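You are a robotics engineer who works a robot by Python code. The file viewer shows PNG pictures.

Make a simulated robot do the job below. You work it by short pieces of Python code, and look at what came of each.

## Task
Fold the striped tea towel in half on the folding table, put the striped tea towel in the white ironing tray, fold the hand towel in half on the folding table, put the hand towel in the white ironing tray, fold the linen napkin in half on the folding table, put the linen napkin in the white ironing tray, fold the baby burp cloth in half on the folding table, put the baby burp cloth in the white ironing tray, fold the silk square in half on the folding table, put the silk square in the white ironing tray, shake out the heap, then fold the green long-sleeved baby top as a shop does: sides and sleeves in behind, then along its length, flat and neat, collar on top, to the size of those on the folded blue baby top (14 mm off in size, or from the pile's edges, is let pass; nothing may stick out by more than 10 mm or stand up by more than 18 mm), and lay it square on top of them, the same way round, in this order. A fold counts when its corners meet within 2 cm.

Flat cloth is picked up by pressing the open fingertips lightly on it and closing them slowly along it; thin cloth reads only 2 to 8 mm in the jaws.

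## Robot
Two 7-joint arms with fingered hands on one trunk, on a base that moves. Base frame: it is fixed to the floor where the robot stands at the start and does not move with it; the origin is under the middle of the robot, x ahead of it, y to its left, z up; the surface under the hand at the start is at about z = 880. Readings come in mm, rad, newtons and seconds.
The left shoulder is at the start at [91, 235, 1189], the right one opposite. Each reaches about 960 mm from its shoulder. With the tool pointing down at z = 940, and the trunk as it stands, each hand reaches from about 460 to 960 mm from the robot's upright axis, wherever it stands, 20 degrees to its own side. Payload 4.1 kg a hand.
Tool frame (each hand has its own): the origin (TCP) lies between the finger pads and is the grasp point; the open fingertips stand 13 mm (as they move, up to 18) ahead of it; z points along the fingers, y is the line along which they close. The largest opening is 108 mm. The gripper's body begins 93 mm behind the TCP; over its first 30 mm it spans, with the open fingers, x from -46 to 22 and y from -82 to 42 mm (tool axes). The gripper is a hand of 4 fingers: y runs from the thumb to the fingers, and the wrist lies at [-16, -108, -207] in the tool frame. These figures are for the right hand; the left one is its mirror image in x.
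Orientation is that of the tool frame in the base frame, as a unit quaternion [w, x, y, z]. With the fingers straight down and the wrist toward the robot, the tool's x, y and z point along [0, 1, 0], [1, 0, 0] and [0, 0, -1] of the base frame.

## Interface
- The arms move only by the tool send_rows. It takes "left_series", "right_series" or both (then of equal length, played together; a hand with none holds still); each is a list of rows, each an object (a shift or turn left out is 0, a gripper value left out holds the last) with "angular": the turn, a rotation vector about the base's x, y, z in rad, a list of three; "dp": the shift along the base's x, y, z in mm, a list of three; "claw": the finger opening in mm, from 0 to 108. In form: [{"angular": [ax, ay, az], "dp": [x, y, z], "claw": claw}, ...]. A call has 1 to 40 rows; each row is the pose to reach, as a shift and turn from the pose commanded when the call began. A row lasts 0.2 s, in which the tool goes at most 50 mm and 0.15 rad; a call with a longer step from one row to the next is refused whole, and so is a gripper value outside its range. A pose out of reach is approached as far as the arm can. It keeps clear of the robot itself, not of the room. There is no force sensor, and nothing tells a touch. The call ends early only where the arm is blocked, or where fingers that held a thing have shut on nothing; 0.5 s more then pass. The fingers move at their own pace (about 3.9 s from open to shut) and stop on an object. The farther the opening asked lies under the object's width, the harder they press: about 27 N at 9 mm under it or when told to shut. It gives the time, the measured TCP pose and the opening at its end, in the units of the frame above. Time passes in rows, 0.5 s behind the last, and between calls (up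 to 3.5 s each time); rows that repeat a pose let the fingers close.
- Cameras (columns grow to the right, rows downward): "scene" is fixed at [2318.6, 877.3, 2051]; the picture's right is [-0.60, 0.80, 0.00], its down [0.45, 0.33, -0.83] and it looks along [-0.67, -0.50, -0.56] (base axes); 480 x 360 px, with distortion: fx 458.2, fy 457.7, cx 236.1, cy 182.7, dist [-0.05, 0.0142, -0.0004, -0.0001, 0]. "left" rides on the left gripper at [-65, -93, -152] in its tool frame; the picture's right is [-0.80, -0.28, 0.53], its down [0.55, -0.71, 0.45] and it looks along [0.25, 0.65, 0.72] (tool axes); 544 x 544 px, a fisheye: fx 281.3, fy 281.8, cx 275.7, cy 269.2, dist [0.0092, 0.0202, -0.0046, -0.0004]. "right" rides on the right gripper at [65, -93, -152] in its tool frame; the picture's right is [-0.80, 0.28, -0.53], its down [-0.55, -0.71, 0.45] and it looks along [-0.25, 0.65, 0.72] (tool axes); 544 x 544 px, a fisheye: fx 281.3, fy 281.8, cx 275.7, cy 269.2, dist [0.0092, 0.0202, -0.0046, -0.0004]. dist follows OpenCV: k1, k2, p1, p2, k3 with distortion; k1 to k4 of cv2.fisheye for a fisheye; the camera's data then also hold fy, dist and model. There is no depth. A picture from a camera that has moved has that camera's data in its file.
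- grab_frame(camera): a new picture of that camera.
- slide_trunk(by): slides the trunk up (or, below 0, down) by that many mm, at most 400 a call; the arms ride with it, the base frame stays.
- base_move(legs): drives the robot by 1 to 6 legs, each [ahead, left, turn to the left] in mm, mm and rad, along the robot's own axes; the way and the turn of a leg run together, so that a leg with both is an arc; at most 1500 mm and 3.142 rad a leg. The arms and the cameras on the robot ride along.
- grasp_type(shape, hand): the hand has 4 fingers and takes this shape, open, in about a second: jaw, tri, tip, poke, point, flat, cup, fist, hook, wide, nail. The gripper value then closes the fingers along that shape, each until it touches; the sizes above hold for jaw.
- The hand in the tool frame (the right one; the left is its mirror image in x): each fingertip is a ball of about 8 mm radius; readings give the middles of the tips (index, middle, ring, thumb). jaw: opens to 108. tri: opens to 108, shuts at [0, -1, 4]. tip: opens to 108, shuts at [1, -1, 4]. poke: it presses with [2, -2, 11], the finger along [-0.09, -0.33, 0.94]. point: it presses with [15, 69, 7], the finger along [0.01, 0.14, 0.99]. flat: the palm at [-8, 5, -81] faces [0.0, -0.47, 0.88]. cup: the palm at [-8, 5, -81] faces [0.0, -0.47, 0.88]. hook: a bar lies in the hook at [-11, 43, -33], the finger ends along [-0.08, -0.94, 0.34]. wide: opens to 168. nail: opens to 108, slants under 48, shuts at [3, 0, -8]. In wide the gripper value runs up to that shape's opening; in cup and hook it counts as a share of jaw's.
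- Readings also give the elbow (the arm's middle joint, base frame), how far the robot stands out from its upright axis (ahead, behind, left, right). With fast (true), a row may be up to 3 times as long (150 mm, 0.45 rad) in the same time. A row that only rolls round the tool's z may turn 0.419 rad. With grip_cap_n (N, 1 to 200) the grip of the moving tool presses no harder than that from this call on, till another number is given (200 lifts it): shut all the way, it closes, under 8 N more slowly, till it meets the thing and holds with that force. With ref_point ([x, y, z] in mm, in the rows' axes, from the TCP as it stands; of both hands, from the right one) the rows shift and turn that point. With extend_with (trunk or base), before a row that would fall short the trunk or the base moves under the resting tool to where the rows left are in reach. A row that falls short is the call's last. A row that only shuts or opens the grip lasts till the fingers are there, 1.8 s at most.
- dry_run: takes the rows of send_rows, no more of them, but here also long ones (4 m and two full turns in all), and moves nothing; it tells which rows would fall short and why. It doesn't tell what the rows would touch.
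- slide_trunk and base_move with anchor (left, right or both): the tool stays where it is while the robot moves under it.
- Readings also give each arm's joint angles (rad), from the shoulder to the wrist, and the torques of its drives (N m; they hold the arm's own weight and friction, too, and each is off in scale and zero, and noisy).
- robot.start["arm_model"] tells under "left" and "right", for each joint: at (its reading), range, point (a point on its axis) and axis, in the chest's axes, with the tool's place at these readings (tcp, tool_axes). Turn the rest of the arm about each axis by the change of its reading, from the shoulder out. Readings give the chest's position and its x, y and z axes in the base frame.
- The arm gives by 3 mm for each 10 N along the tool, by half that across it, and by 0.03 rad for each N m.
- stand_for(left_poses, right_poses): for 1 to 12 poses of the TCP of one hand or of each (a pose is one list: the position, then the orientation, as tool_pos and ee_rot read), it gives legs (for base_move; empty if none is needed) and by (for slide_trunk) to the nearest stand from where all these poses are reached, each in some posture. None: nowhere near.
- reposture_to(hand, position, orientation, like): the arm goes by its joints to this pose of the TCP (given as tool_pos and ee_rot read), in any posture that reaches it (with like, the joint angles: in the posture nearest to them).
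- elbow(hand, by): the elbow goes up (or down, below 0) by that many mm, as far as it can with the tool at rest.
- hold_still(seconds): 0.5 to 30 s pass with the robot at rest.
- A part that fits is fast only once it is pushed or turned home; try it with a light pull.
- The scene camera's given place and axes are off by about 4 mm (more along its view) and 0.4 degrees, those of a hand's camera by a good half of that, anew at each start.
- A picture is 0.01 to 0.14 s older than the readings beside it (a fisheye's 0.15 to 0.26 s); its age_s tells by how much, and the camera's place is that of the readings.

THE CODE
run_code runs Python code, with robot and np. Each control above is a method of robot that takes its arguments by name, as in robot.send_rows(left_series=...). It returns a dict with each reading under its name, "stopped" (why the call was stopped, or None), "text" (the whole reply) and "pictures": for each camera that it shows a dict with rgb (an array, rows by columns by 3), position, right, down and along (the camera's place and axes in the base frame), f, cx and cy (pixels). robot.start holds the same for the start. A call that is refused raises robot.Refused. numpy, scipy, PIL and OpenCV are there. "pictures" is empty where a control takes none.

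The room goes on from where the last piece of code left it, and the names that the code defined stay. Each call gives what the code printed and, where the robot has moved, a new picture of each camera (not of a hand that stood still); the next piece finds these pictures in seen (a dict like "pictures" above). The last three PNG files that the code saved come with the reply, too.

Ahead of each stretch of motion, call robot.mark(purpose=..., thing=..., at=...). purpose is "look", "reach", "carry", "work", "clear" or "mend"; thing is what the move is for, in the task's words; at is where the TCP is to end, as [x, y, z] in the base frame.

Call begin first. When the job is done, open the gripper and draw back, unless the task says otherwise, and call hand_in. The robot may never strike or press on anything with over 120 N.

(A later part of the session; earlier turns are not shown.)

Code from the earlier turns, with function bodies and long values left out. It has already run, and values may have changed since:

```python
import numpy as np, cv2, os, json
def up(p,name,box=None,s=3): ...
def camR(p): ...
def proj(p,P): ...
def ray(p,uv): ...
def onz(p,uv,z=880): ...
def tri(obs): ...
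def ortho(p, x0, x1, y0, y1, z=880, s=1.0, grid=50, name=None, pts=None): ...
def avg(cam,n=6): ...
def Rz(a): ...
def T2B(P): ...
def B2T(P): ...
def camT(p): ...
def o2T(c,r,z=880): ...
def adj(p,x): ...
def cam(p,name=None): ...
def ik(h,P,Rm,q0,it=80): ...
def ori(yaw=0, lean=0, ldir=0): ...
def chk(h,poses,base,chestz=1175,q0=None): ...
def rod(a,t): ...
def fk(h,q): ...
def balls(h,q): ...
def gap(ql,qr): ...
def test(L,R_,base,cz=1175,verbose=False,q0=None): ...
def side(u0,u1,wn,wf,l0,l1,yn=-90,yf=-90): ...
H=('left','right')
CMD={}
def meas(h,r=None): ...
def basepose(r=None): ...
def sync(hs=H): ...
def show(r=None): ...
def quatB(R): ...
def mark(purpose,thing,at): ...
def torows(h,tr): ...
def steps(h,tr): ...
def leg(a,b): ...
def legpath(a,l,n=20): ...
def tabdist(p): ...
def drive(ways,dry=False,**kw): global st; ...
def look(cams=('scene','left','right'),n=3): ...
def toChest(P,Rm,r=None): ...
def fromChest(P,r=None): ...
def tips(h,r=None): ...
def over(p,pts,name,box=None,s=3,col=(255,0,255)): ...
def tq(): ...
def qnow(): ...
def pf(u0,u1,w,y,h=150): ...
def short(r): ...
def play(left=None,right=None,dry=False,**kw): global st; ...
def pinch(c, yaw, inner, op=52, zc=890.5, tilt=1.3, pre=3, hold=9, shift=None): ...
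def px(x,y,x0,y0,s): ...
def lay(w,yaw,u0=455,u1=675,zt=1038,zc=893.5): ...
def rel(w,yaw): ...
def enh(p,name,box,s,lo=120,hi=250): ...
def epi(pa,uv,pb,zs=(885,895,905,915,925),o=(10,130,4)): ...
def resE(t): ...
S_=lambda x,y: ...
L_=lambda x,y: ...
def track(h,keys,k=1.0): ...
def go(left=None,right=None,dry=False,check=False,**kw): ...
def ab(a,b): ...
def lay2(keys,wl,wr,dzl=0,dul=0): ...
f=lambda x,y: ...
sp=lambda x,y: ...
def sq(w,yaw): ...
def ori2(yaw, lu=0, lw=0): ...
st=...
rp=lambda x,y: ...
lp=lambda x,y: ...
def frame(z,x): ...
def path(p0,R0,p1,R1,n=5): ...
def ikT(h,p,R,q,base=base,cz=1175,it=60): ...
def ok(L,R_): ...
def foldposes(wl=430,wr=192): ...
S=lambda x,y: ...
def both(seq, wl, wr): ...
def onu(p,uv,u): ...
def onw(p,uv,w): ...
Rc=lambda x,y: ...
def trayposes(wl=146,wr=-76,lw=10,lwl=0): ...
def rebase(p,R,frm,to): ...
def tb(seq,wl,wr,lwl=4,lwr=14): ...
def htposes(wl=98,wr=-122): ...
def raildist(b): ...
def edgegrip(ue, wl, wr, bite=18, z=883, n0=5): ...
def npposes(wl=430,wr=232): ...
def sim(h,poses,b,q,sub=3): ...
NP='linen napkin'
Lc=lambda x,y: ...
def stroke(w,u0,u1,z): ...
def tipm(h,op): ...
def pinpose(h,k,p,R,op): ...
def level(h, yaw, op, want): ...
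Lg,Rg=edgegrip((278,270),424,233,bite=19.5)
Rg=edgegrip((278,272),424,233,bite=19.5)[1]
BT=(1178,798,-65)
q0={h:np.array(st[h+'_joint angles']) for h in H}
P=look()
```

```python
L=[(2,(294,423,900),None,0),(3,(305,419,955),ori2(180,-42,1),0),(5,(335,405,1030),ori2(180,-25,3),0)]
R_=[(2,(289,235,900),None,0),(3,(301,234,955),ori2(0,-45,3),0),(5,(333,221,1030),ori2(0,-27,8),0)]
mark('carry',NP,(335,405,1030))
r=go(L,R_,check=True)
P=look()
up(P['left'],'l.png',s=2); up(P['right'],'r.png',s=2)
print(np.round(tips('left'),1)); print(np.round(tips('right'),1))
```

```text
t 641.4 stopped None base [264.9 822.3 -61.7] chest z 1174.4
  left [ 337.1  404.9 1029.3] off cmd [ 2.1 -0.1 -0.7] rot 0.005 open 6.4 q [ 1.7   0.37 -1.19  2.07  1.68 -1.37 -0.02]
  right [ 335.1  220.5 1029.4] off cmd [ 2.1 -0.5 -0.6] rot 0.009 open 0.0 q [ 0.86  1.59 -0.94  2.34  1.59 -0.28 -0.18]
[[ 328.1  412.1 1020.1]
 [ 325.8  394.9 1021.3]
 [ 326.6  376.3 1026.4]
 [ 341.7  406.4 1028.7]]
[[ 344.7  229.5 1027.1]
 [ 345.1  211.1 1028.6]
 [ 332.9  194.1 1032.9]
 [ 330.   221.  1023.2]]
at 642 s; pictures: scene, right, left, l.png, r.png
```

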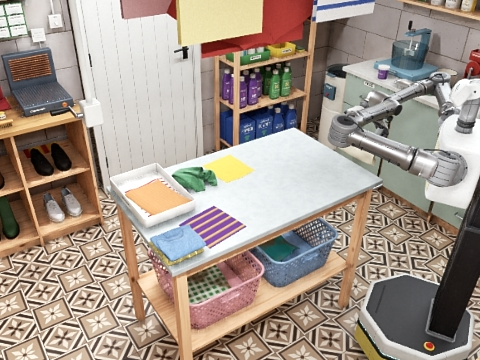

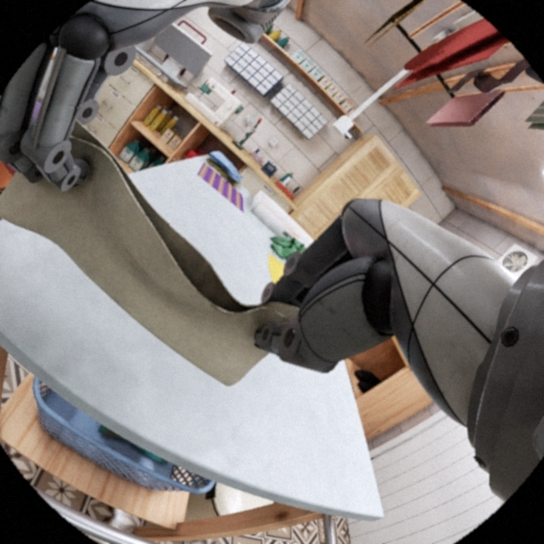

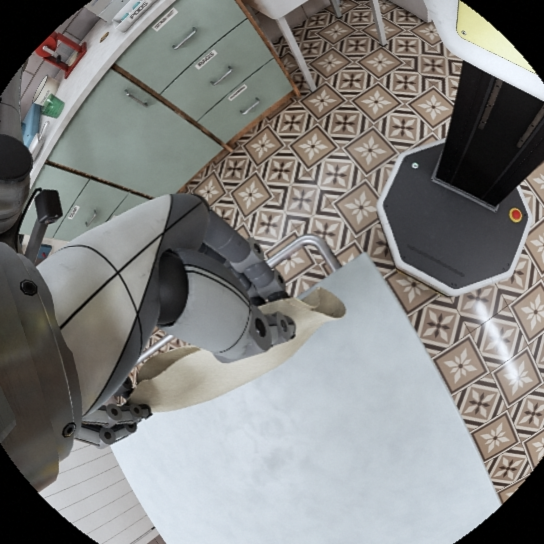

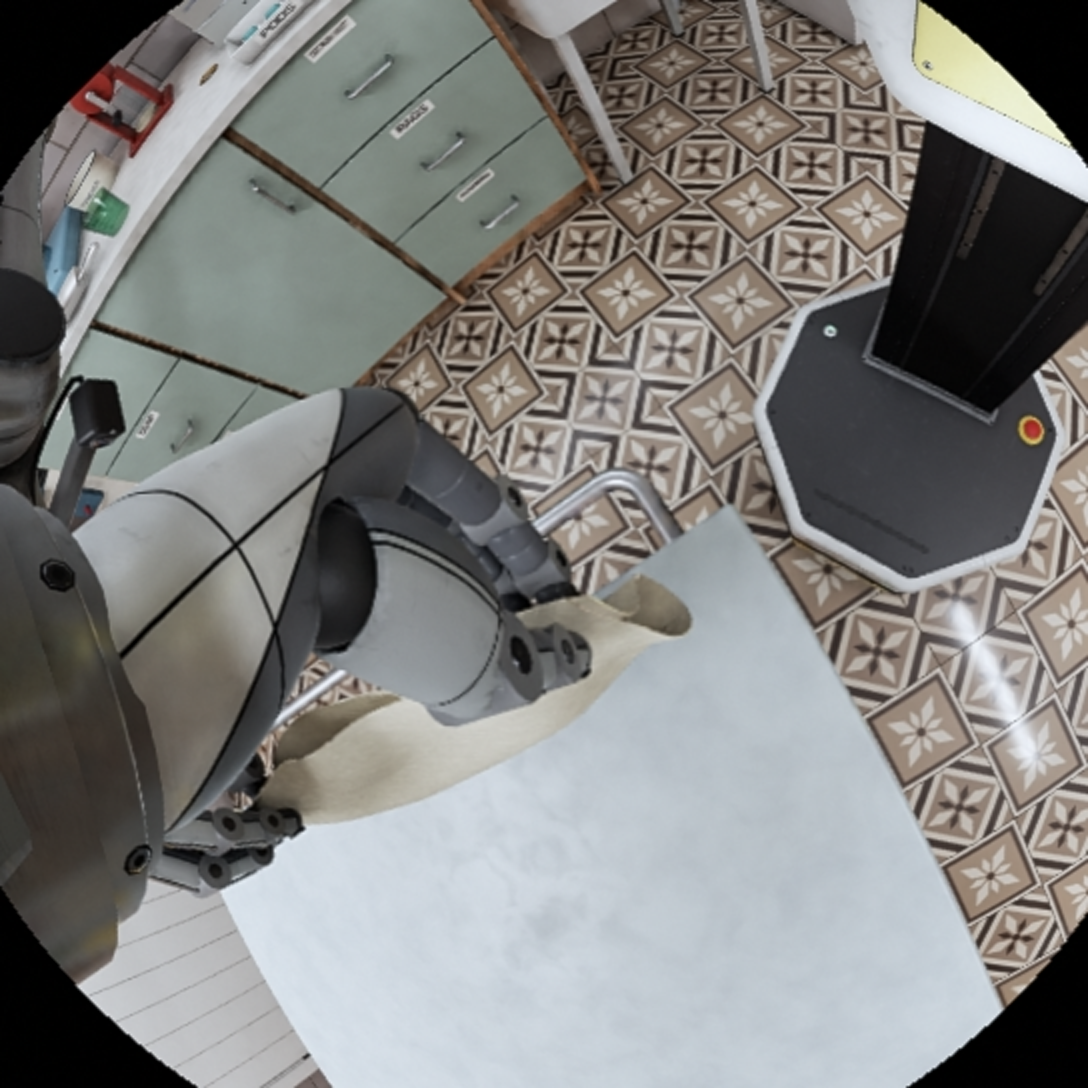

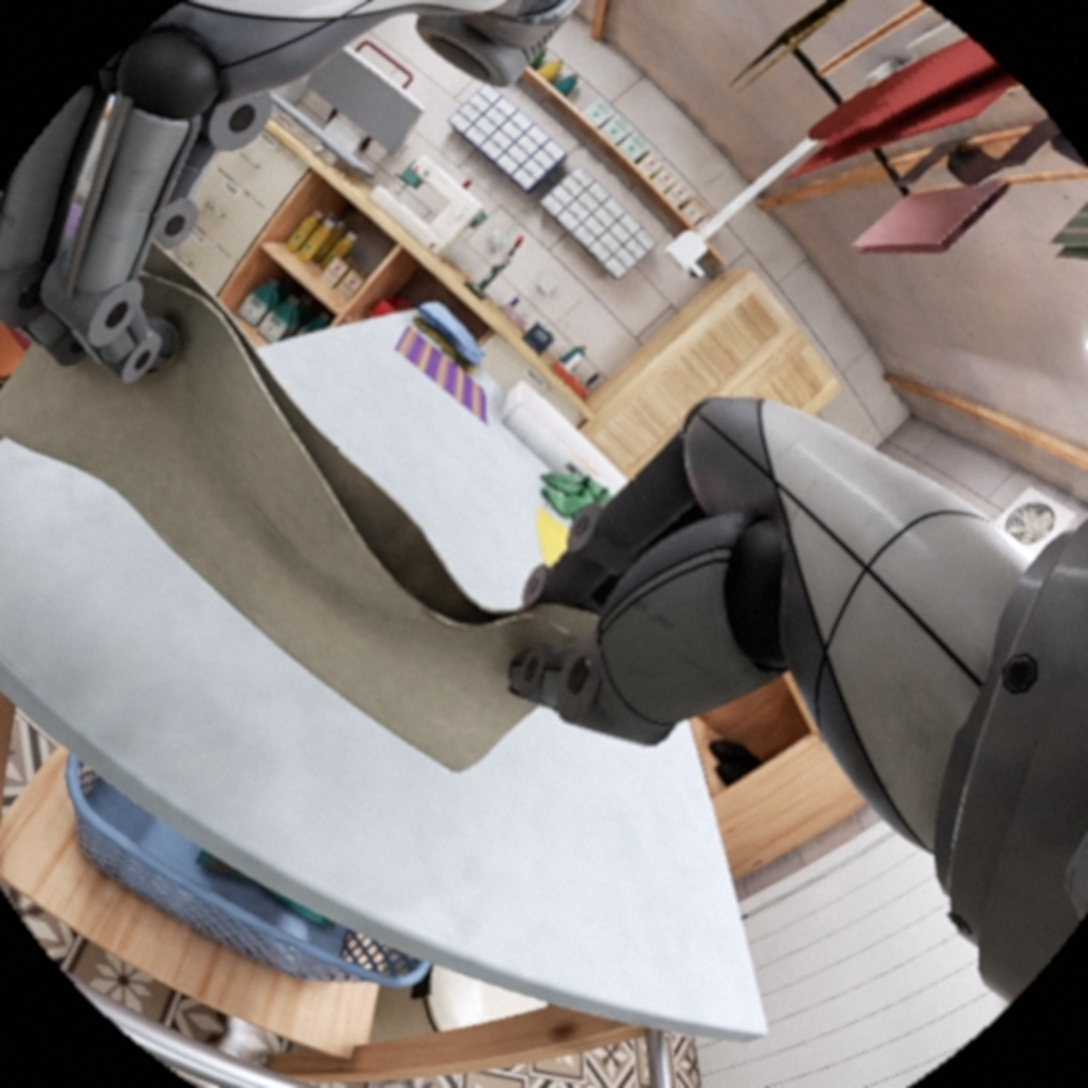

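```python
b=basepose()
pl,Rl=rebase((1315,135,1080),ori2(180,-14,4),BT,b); pr,Rr=rebase((1315,-49,1080),ori2(0,-14,12),BT,b)
print(pl,pr)
ml=(CMD['left'][0]+pl)/2; mr=(CMD['right'][0]+pr)/2
L=[(10,pl,Rl,0)]; R_=[(10,pr,Rr,0)]
print(ok(L,R_)); drive([BT],dry=True)
mark('carry',NP,(1315,135,1080))
r=go(L,R_,check=True)
if r and not r['stopped']:
    drive([BT])
P=look()
up(P['left'],'l.png',s=2); up(P['right'],'r.png',s=2); up(P['scene'],'s.png',(60,80,300,300),4)
```

```text
[ 440.286859    168.45306064 1080.        ] [ 451.01715393  -15.23379455 1080.        ]
OK
leg [ 4.3170e+02  8.0517e+02 -6.0000e-02] least distance to the table 322.0
t 644.2 stopped None base [264.9 822.3 -61.7] chest z 1179.2
  left [ 441.5  168.5 1079.4] off cmd [ 1.2  0.  -0.6] rot 0.004 open 7.4 q [ 1.71  0.23 -1.06  1.07  1.82 -1.47 -0.83]
  right [ 453.   -14.9 1079.2] off cmd [ 1.9  0.3 -0.8] rot 0.003 open 0.0 q [ 1.32  0.95 -0.92  1.25  1.85 -0.98 -0.73]
leg [ 4.3170e+02  8.0517e+02 -6.0000e-02] least distance to the table 322.0
t 649.9 stopped None base [1190.1  798.5  -65.3] chest z 1179.2
  left [1323.4  136.6 1079.1] off cmd [0. 0. 0.] rot 0.000 open 7.0 q [ 1.71  0.23 -1.06  1.07  1.82 -1.47 -0.83]
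  right [1323.3  -47.3 1079.2] off cmd [0. 0. 0.] rot 0.000 open 0.0 q [ 1.32  0.95 -0.92  1.25  1.84 -0.98 -0.73]
at 650 s; pictures: scene, right, left, l.png, r.png, s.png
```

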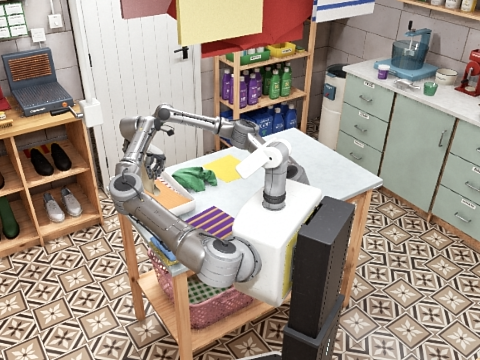

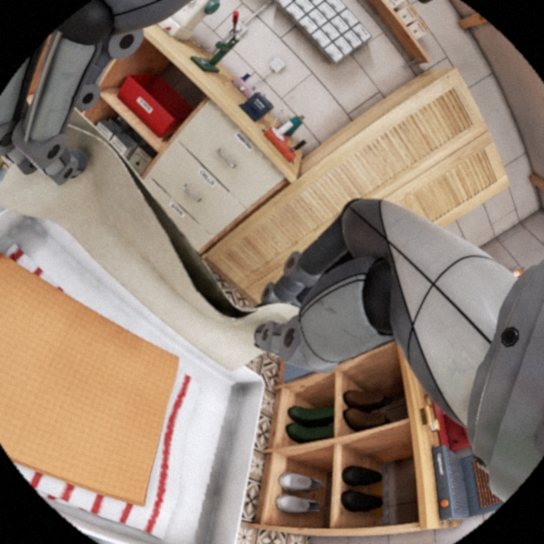

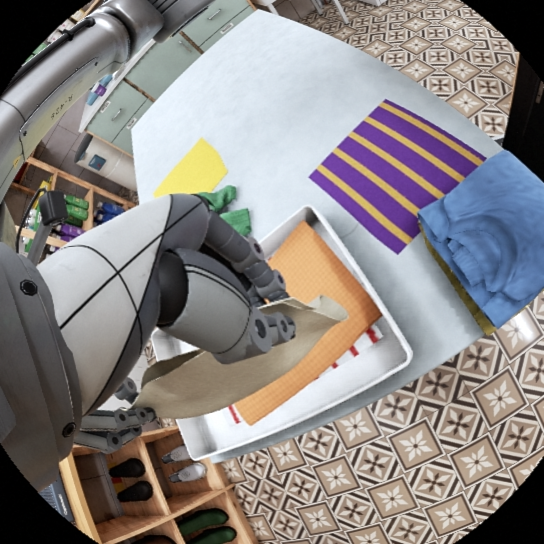

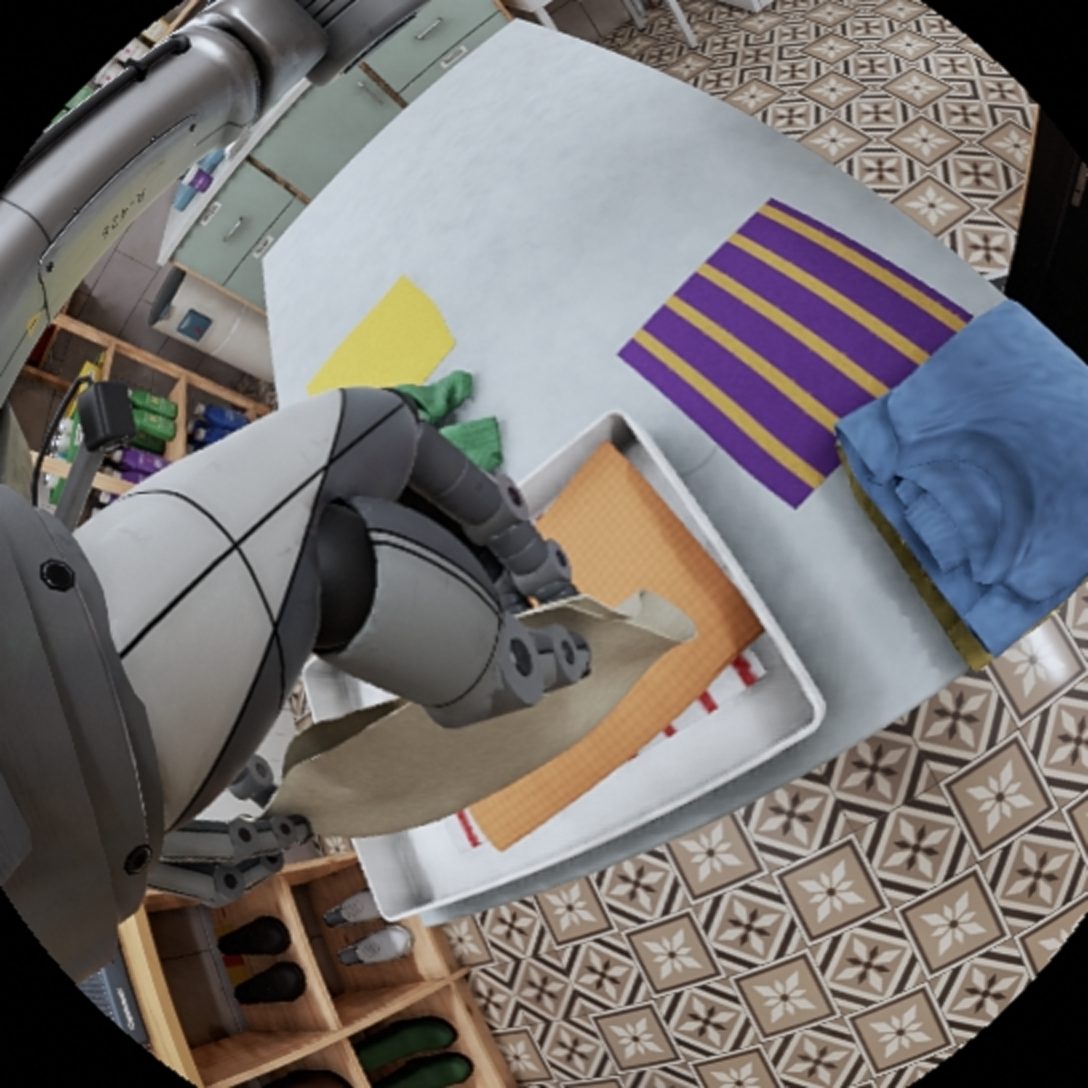

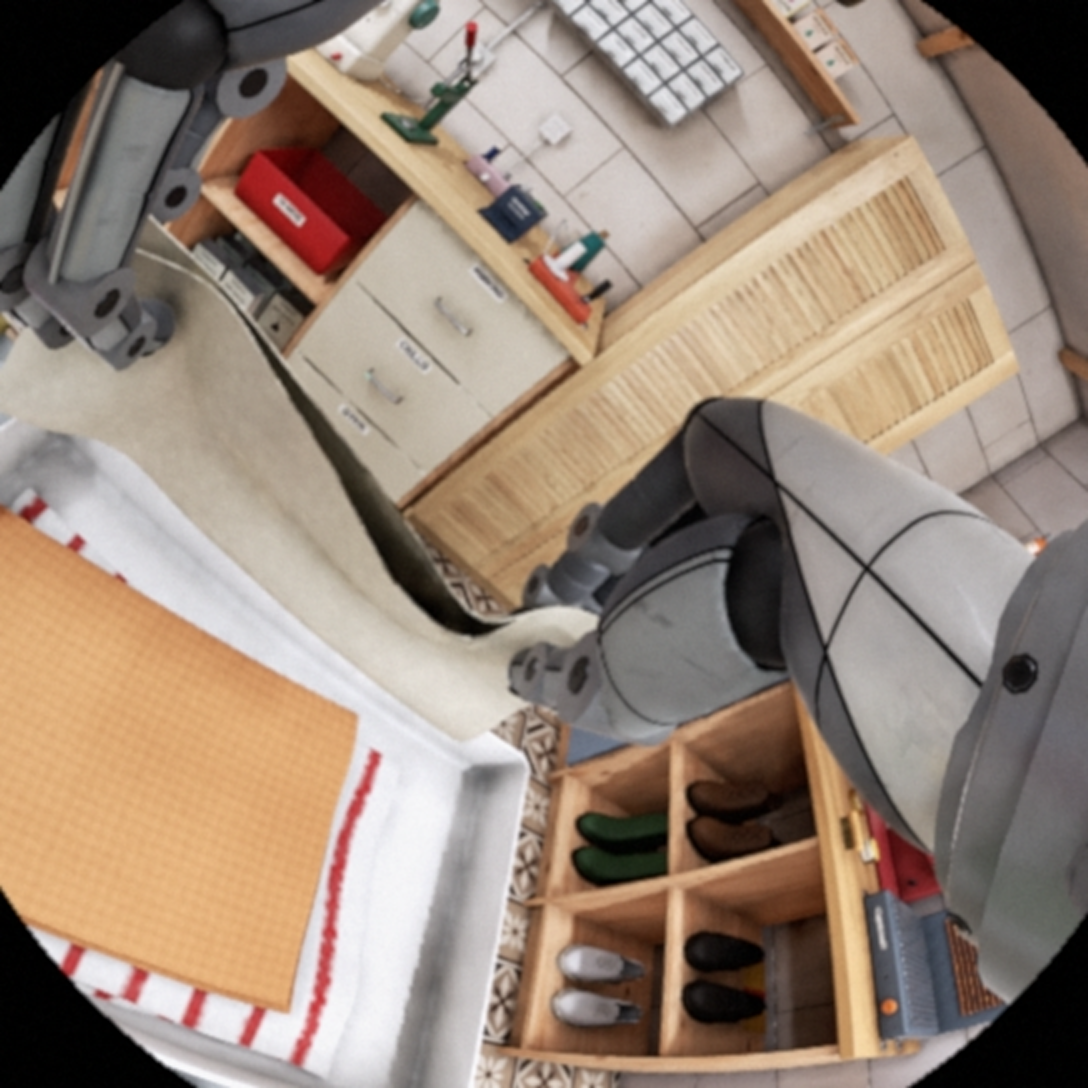

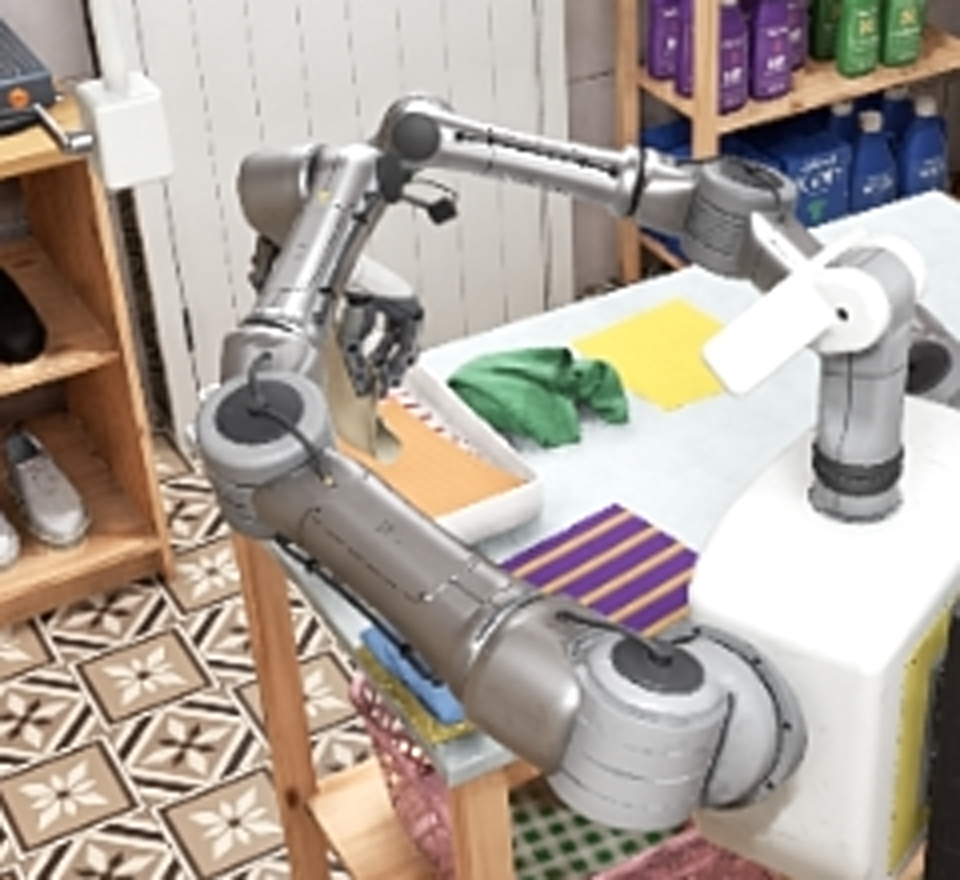

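```python
PN1=P
ortho(P['left'],1120,1440,-210,230,z=903,s=2,grid=50,name='l.png'); ortho(P['right'],1120,1440,-210,230,z=903,s=2,grid=50,name='r.png')
# crease right corner: right cam (460,738)/2 ; left crease: left cam (695,632)/2, scene (385,462)/4+(60,80)
print(tri([(P['left'],px(690,635,0,0,2)),(P['scene'],px(385,462,60,80,4))]))
print(onw(P['right'],px(462,738,0,0,2),-68))
print(np.round(tips('left'),1)); print(np.round(tips('right'),1))
```

```text
(array([1324.58536496,  160.85184404, 1000.76964834]), [0.3, 0.3])
[1322.70771985  -68.         1013.93417155]
[[1312.9  144.1 1071.9]
 [1310.7  126.7 1073.6]
 [1312.1  108.1 1078.7]
 [1327.8  138.  1077.6]]
[[1332.3  -38.9 1074.2]
 [1332.4  -57.2 1076.8]
 [1321.1  -73.3 1084.8]
 [1316.8  -46.9 1074.3]]
at 650 s; pictures: l.png, r.png
```

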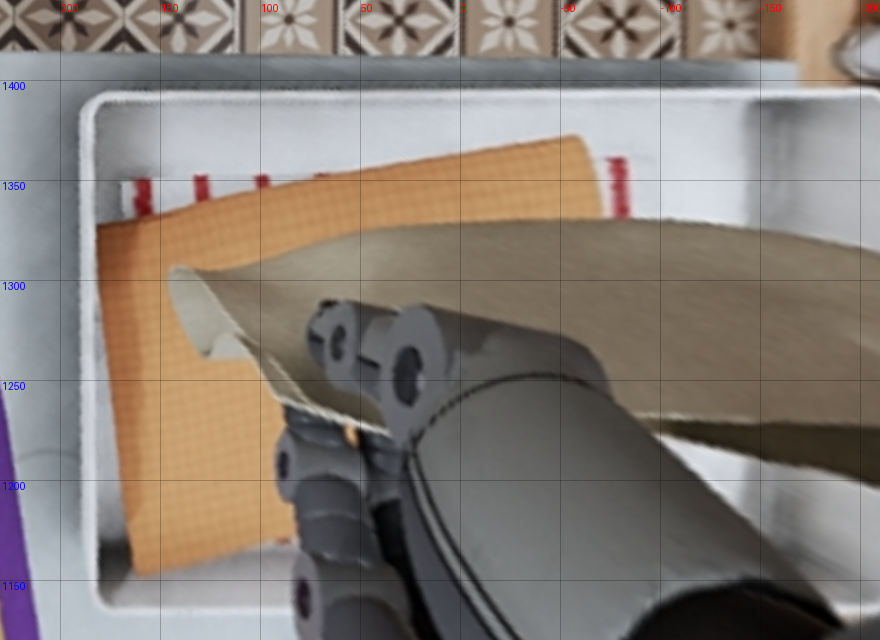

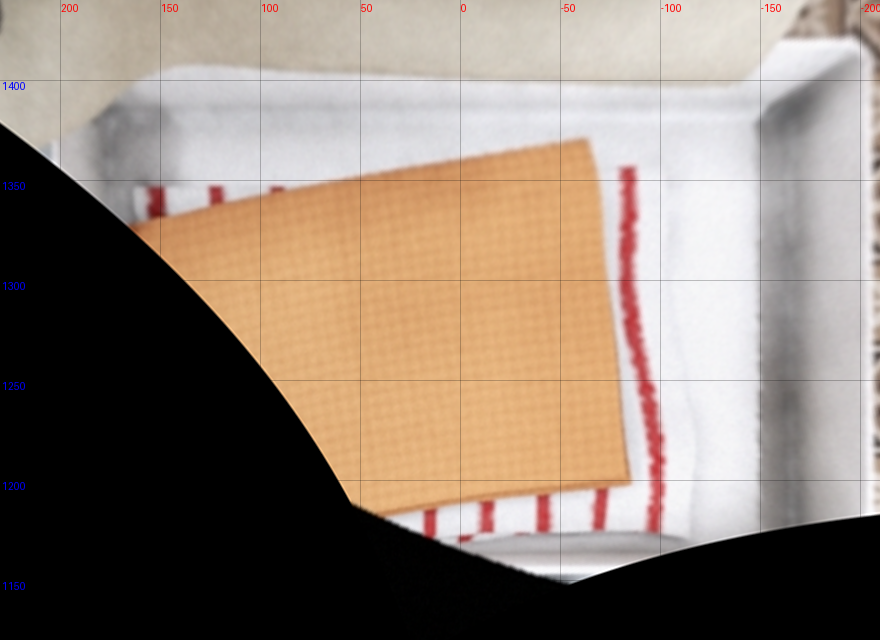

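```python
L,R_=tb([(4,1358,1024,14),(2,1344,997,14),(3,1308,963,13),(3,1273,937,11),(3,1250,923,9)],135,-50,4,10)
mark('carry',NP,(1250,135,923))
r=go(L,R_,check=True)
P=look()
up(P['left'],'l.png',s=2); up(P['right'],'r.png',s=2)
print(np.round(tips('left'),1)); print(np.round(tips('right'),1))
```

```text
t 654.4 stopped None base [1190.1  798.5  -65.3] chest z 1179.8
  left [1249.5  135.9  923.5] off cmd [-0.5  0.9  0.5] rot 0.002 open 5.7 q [ 1.5   0.08 -1.15  1.06  1.68 -1.24 -0.83]
  right [1249.1  -49.8  923.3] off cmd [-0.9  0.2  0.3] rot 0.006 open 0.0 q [ 1.09  0.96 -0.92  1.25  1.84 -0.93 -0.89]
[[1238.4  143.5  917.2]
 [1236.3  126.1  919.1]
 [1238.2  107.5  924.1]
 [1253.8  137.4  921.6]]
[[1256.6  -41.4  918. ]
 [1257.6  -59.9  921.3]
 [1247.1  -76.1  928.1]
 [1242.3  -49.2  919. ]]
at 654 s; pictures: scene, right, left, l.png, r.png
```

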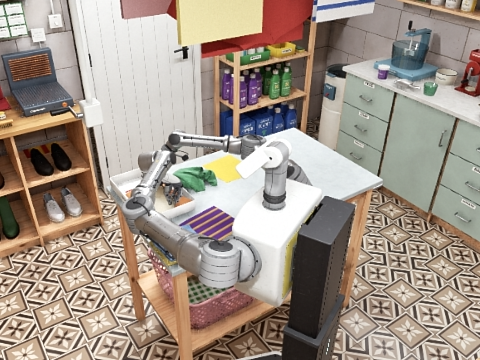

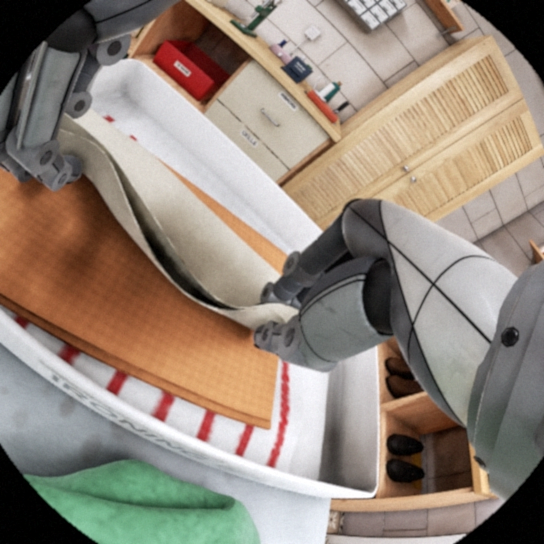

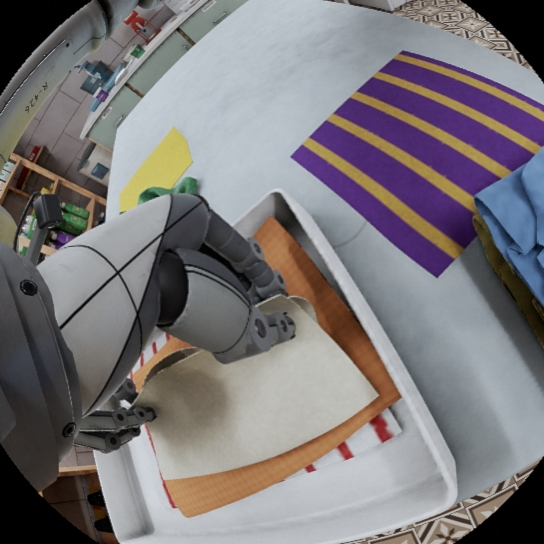

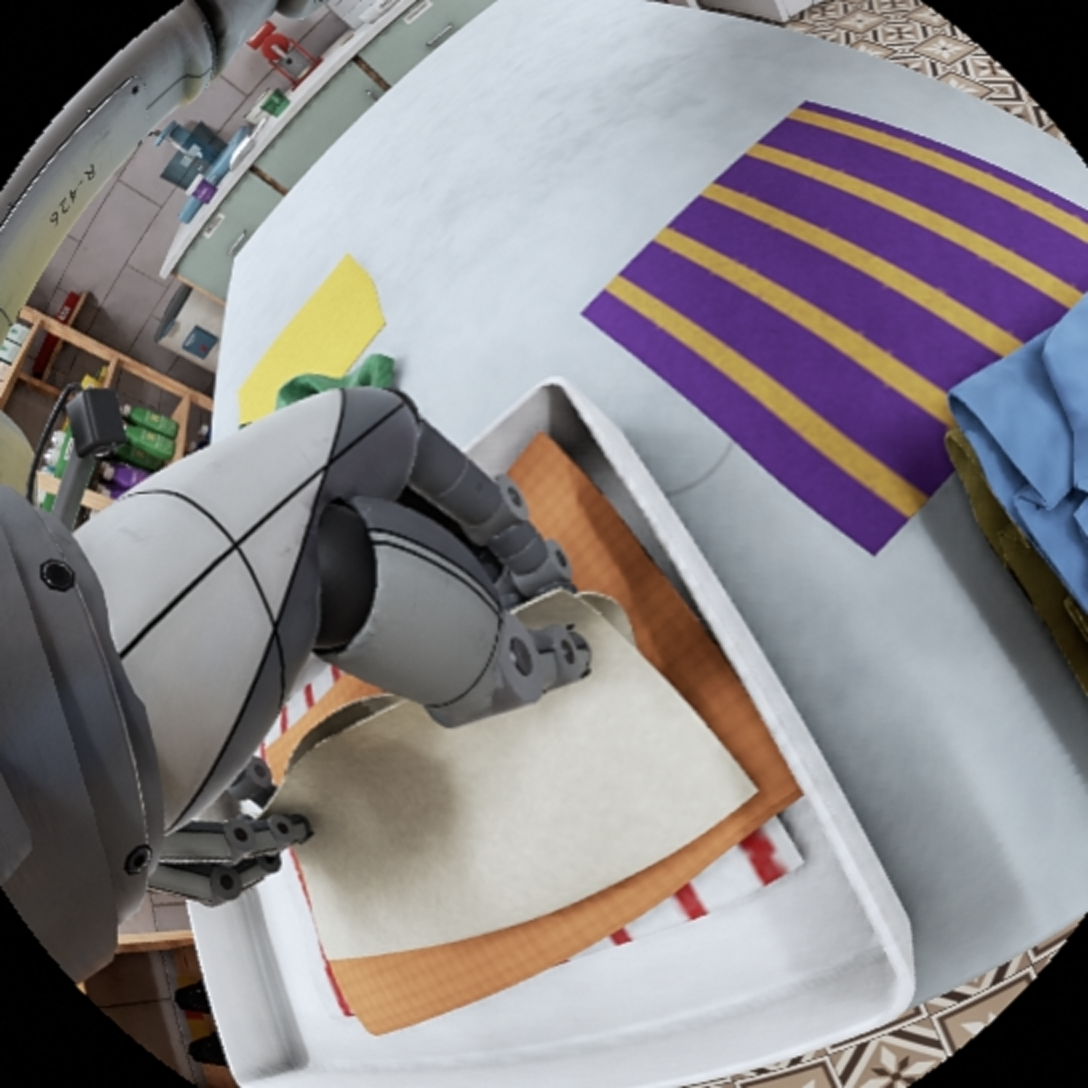

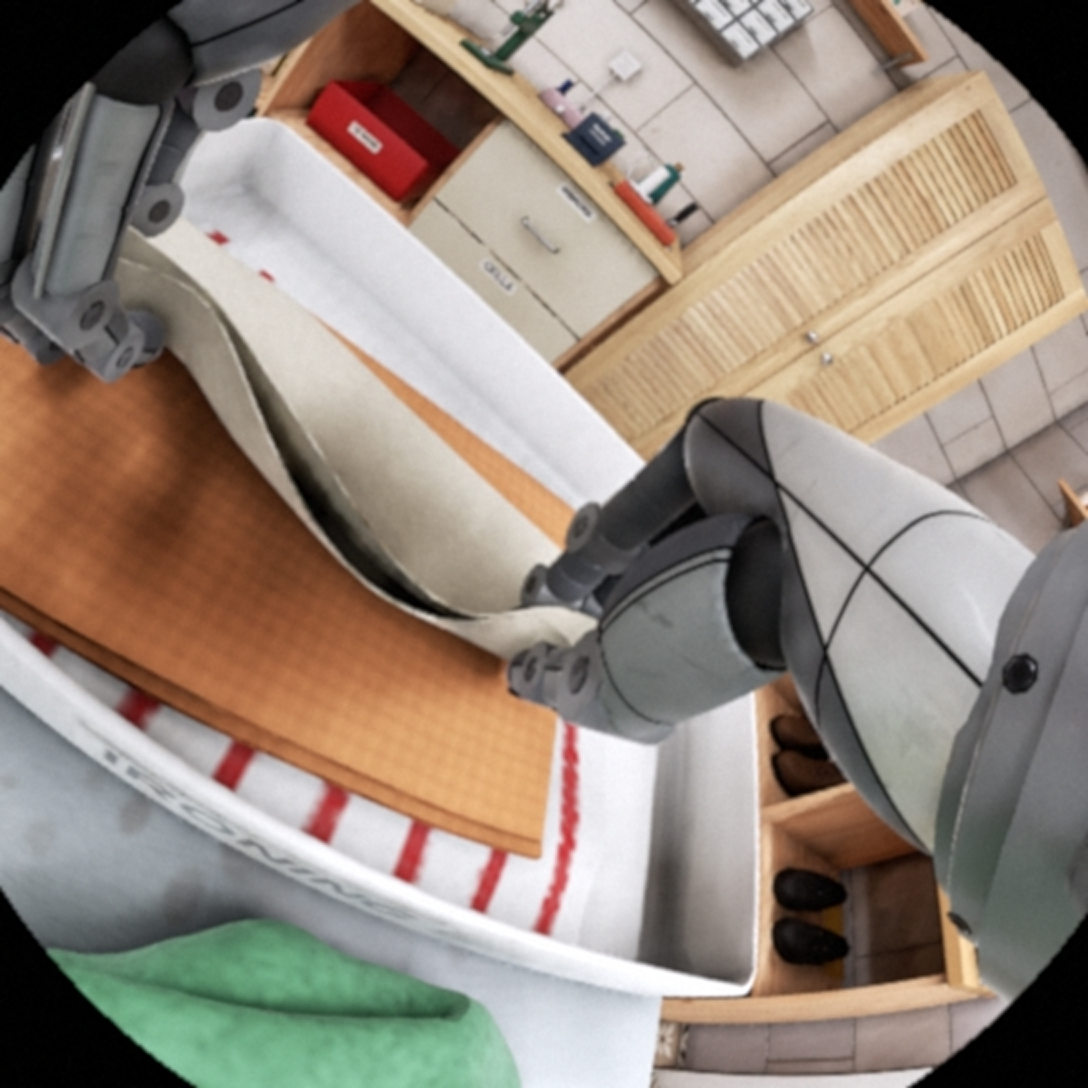

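```python
L=[(2,(1249,135,925),None,60),(9,(1249,135,928),None,60),(2,(1247,135,950),None,60),(4,(1235,135,1030),None,60)]
R_=[(2,(1249,-50,925),None,60),(9,(1249,-50,928),None,60),(2,(1247,-50,950),None,60),(4,(1235,-50,1030),None,60)]
mark('clear',NP,(1235,135,1030))
r=go(L,R_,check=True,grip_cap_n=200)
P=look()
up(P['left'],'l.png',s=2); up(P['right'],'r.png',s=2)
ortho(P['left'],1120,1440,-210,230,z=907,s=2.5,grid=50,name='o.png')
```

```text
t 658.3 stopped None base [1190.1  798.5  -65.3] chest z 1185.1
  left [1235.1  135.6 1030.3] off cmd [0.1 0.6 0.3] rot 0.001 open 58.2 q [ 1.65  0.09 -1.06  1.04  1.76 -1.34 -0.78]
  right [1233.7  -49.6 1030.8] off cmd [-1.3  0.4  0.8] rot 0.006 open 58.3 q [ 1.21  1.06 -0.9   1.29  1.89 -1.04 -0.82]
at 658 s; pictures: scene, right, left, l.png, r.png, o.png
```

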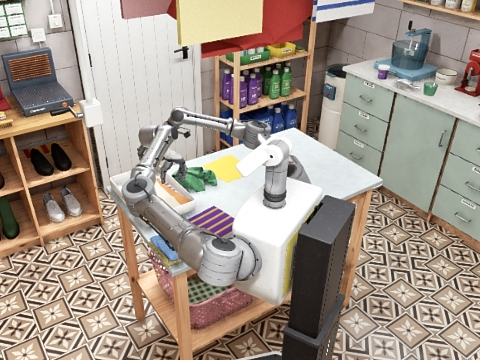

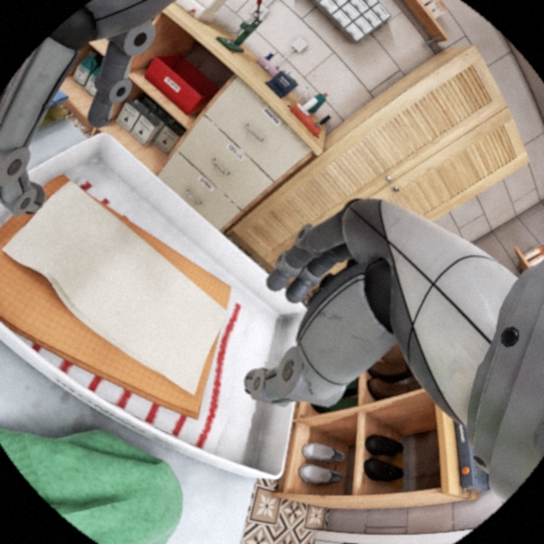

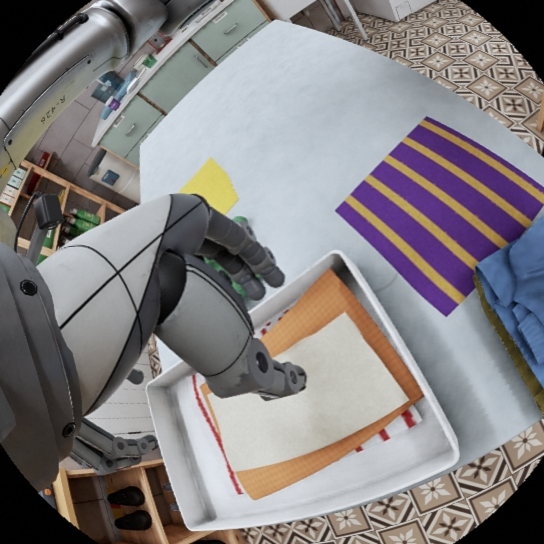

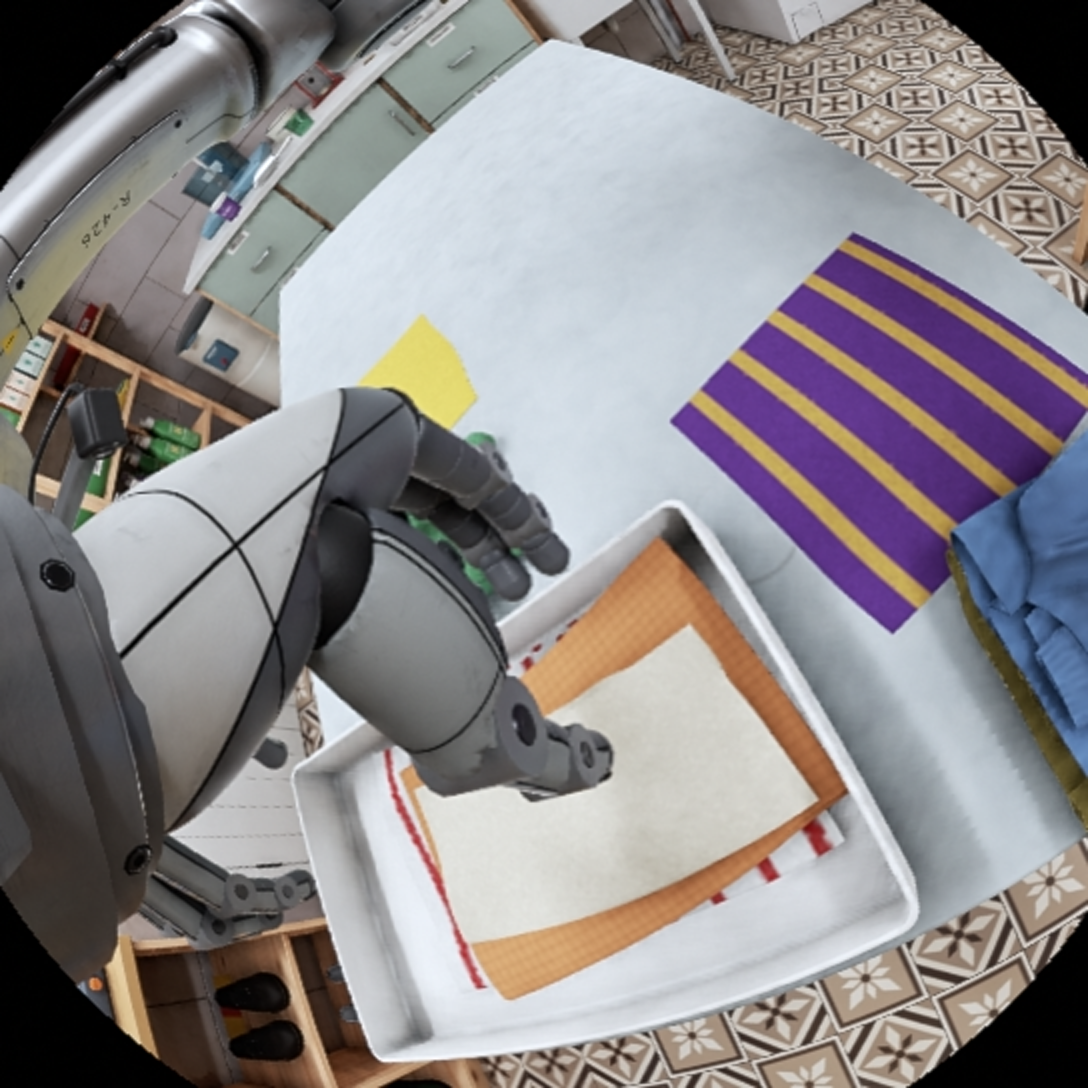

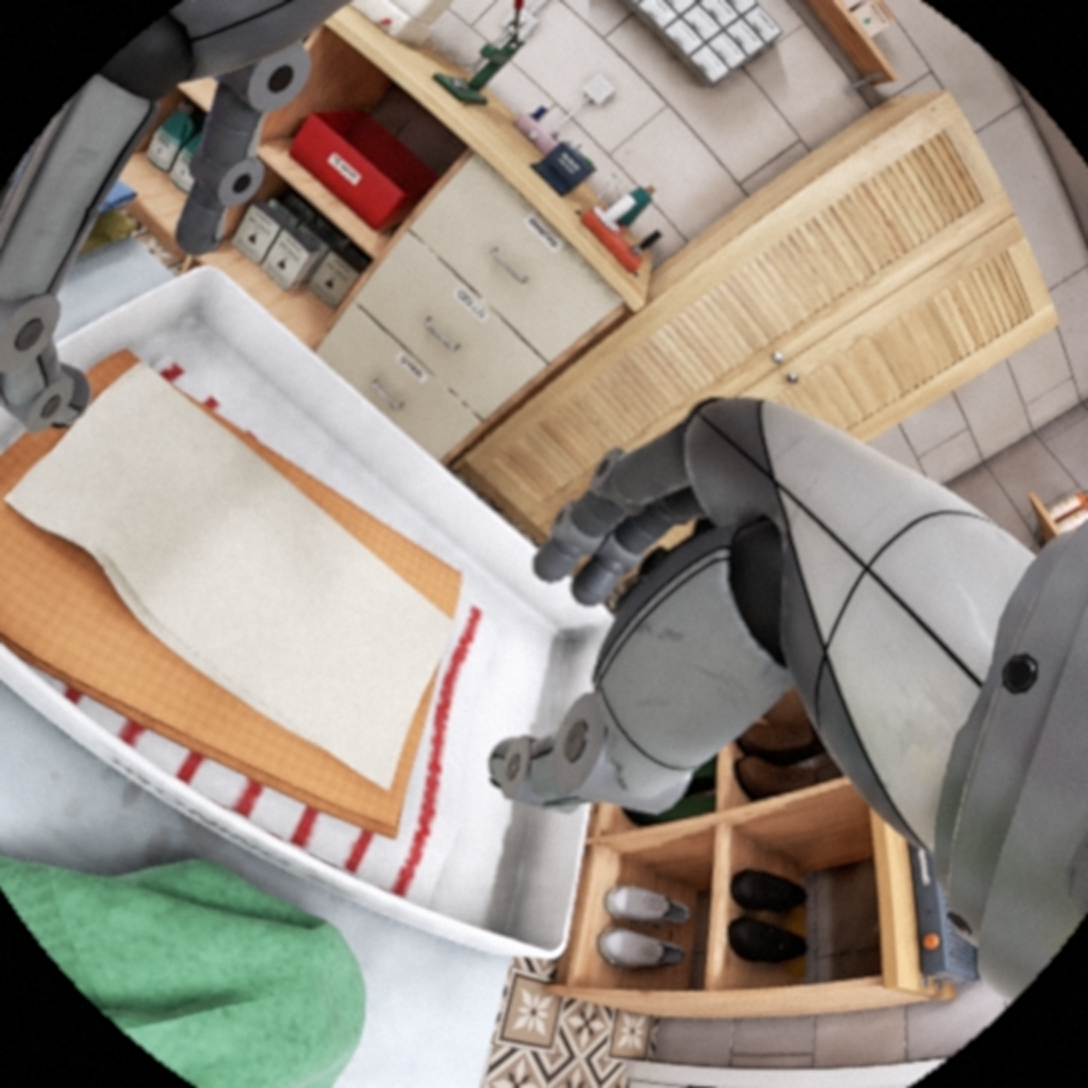

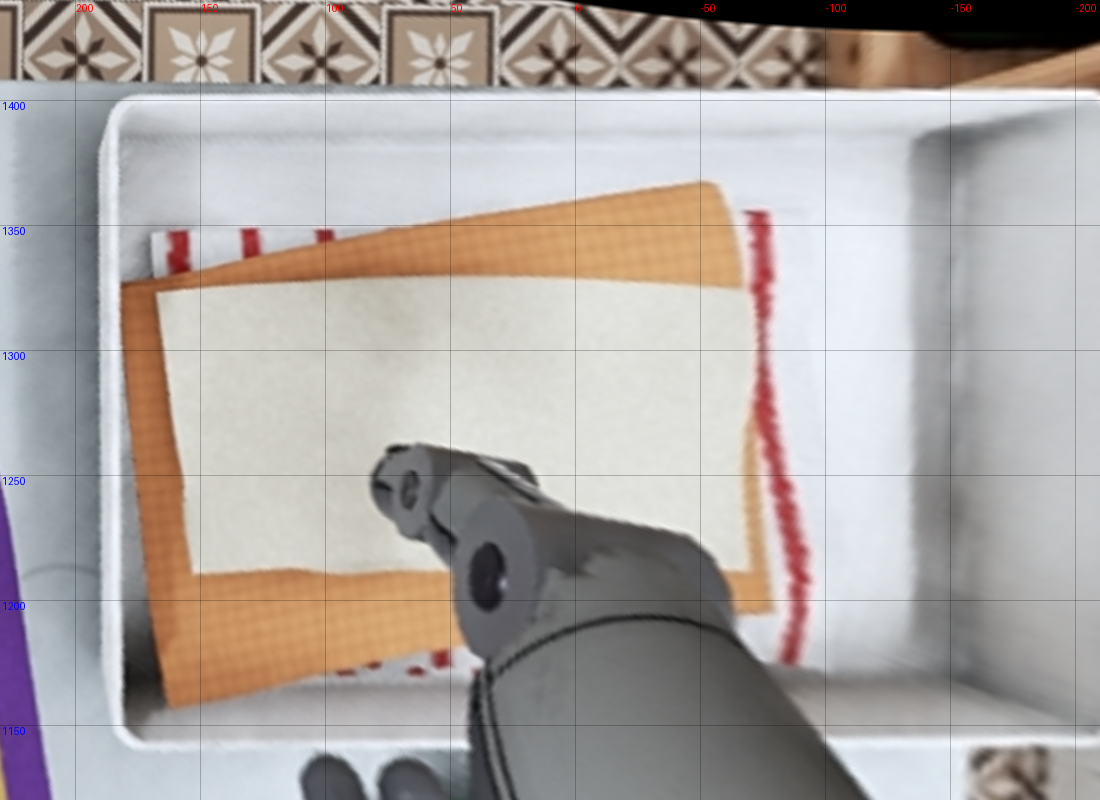

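```python
PN2=P=look(n=6)
enh(P['right'],'r.png',(0,200,240,420),5,lo=120,hi=245)
enh(P['left'],'l.png',(290,280,430,420),7,lo=120,hi=245)
ortho(PN1['left'],1220,1460,230,480,z=920,s=4,grid=20,name='o.png')
```

```text
at 658 s; pictures: r.png, l.png, o.png
```

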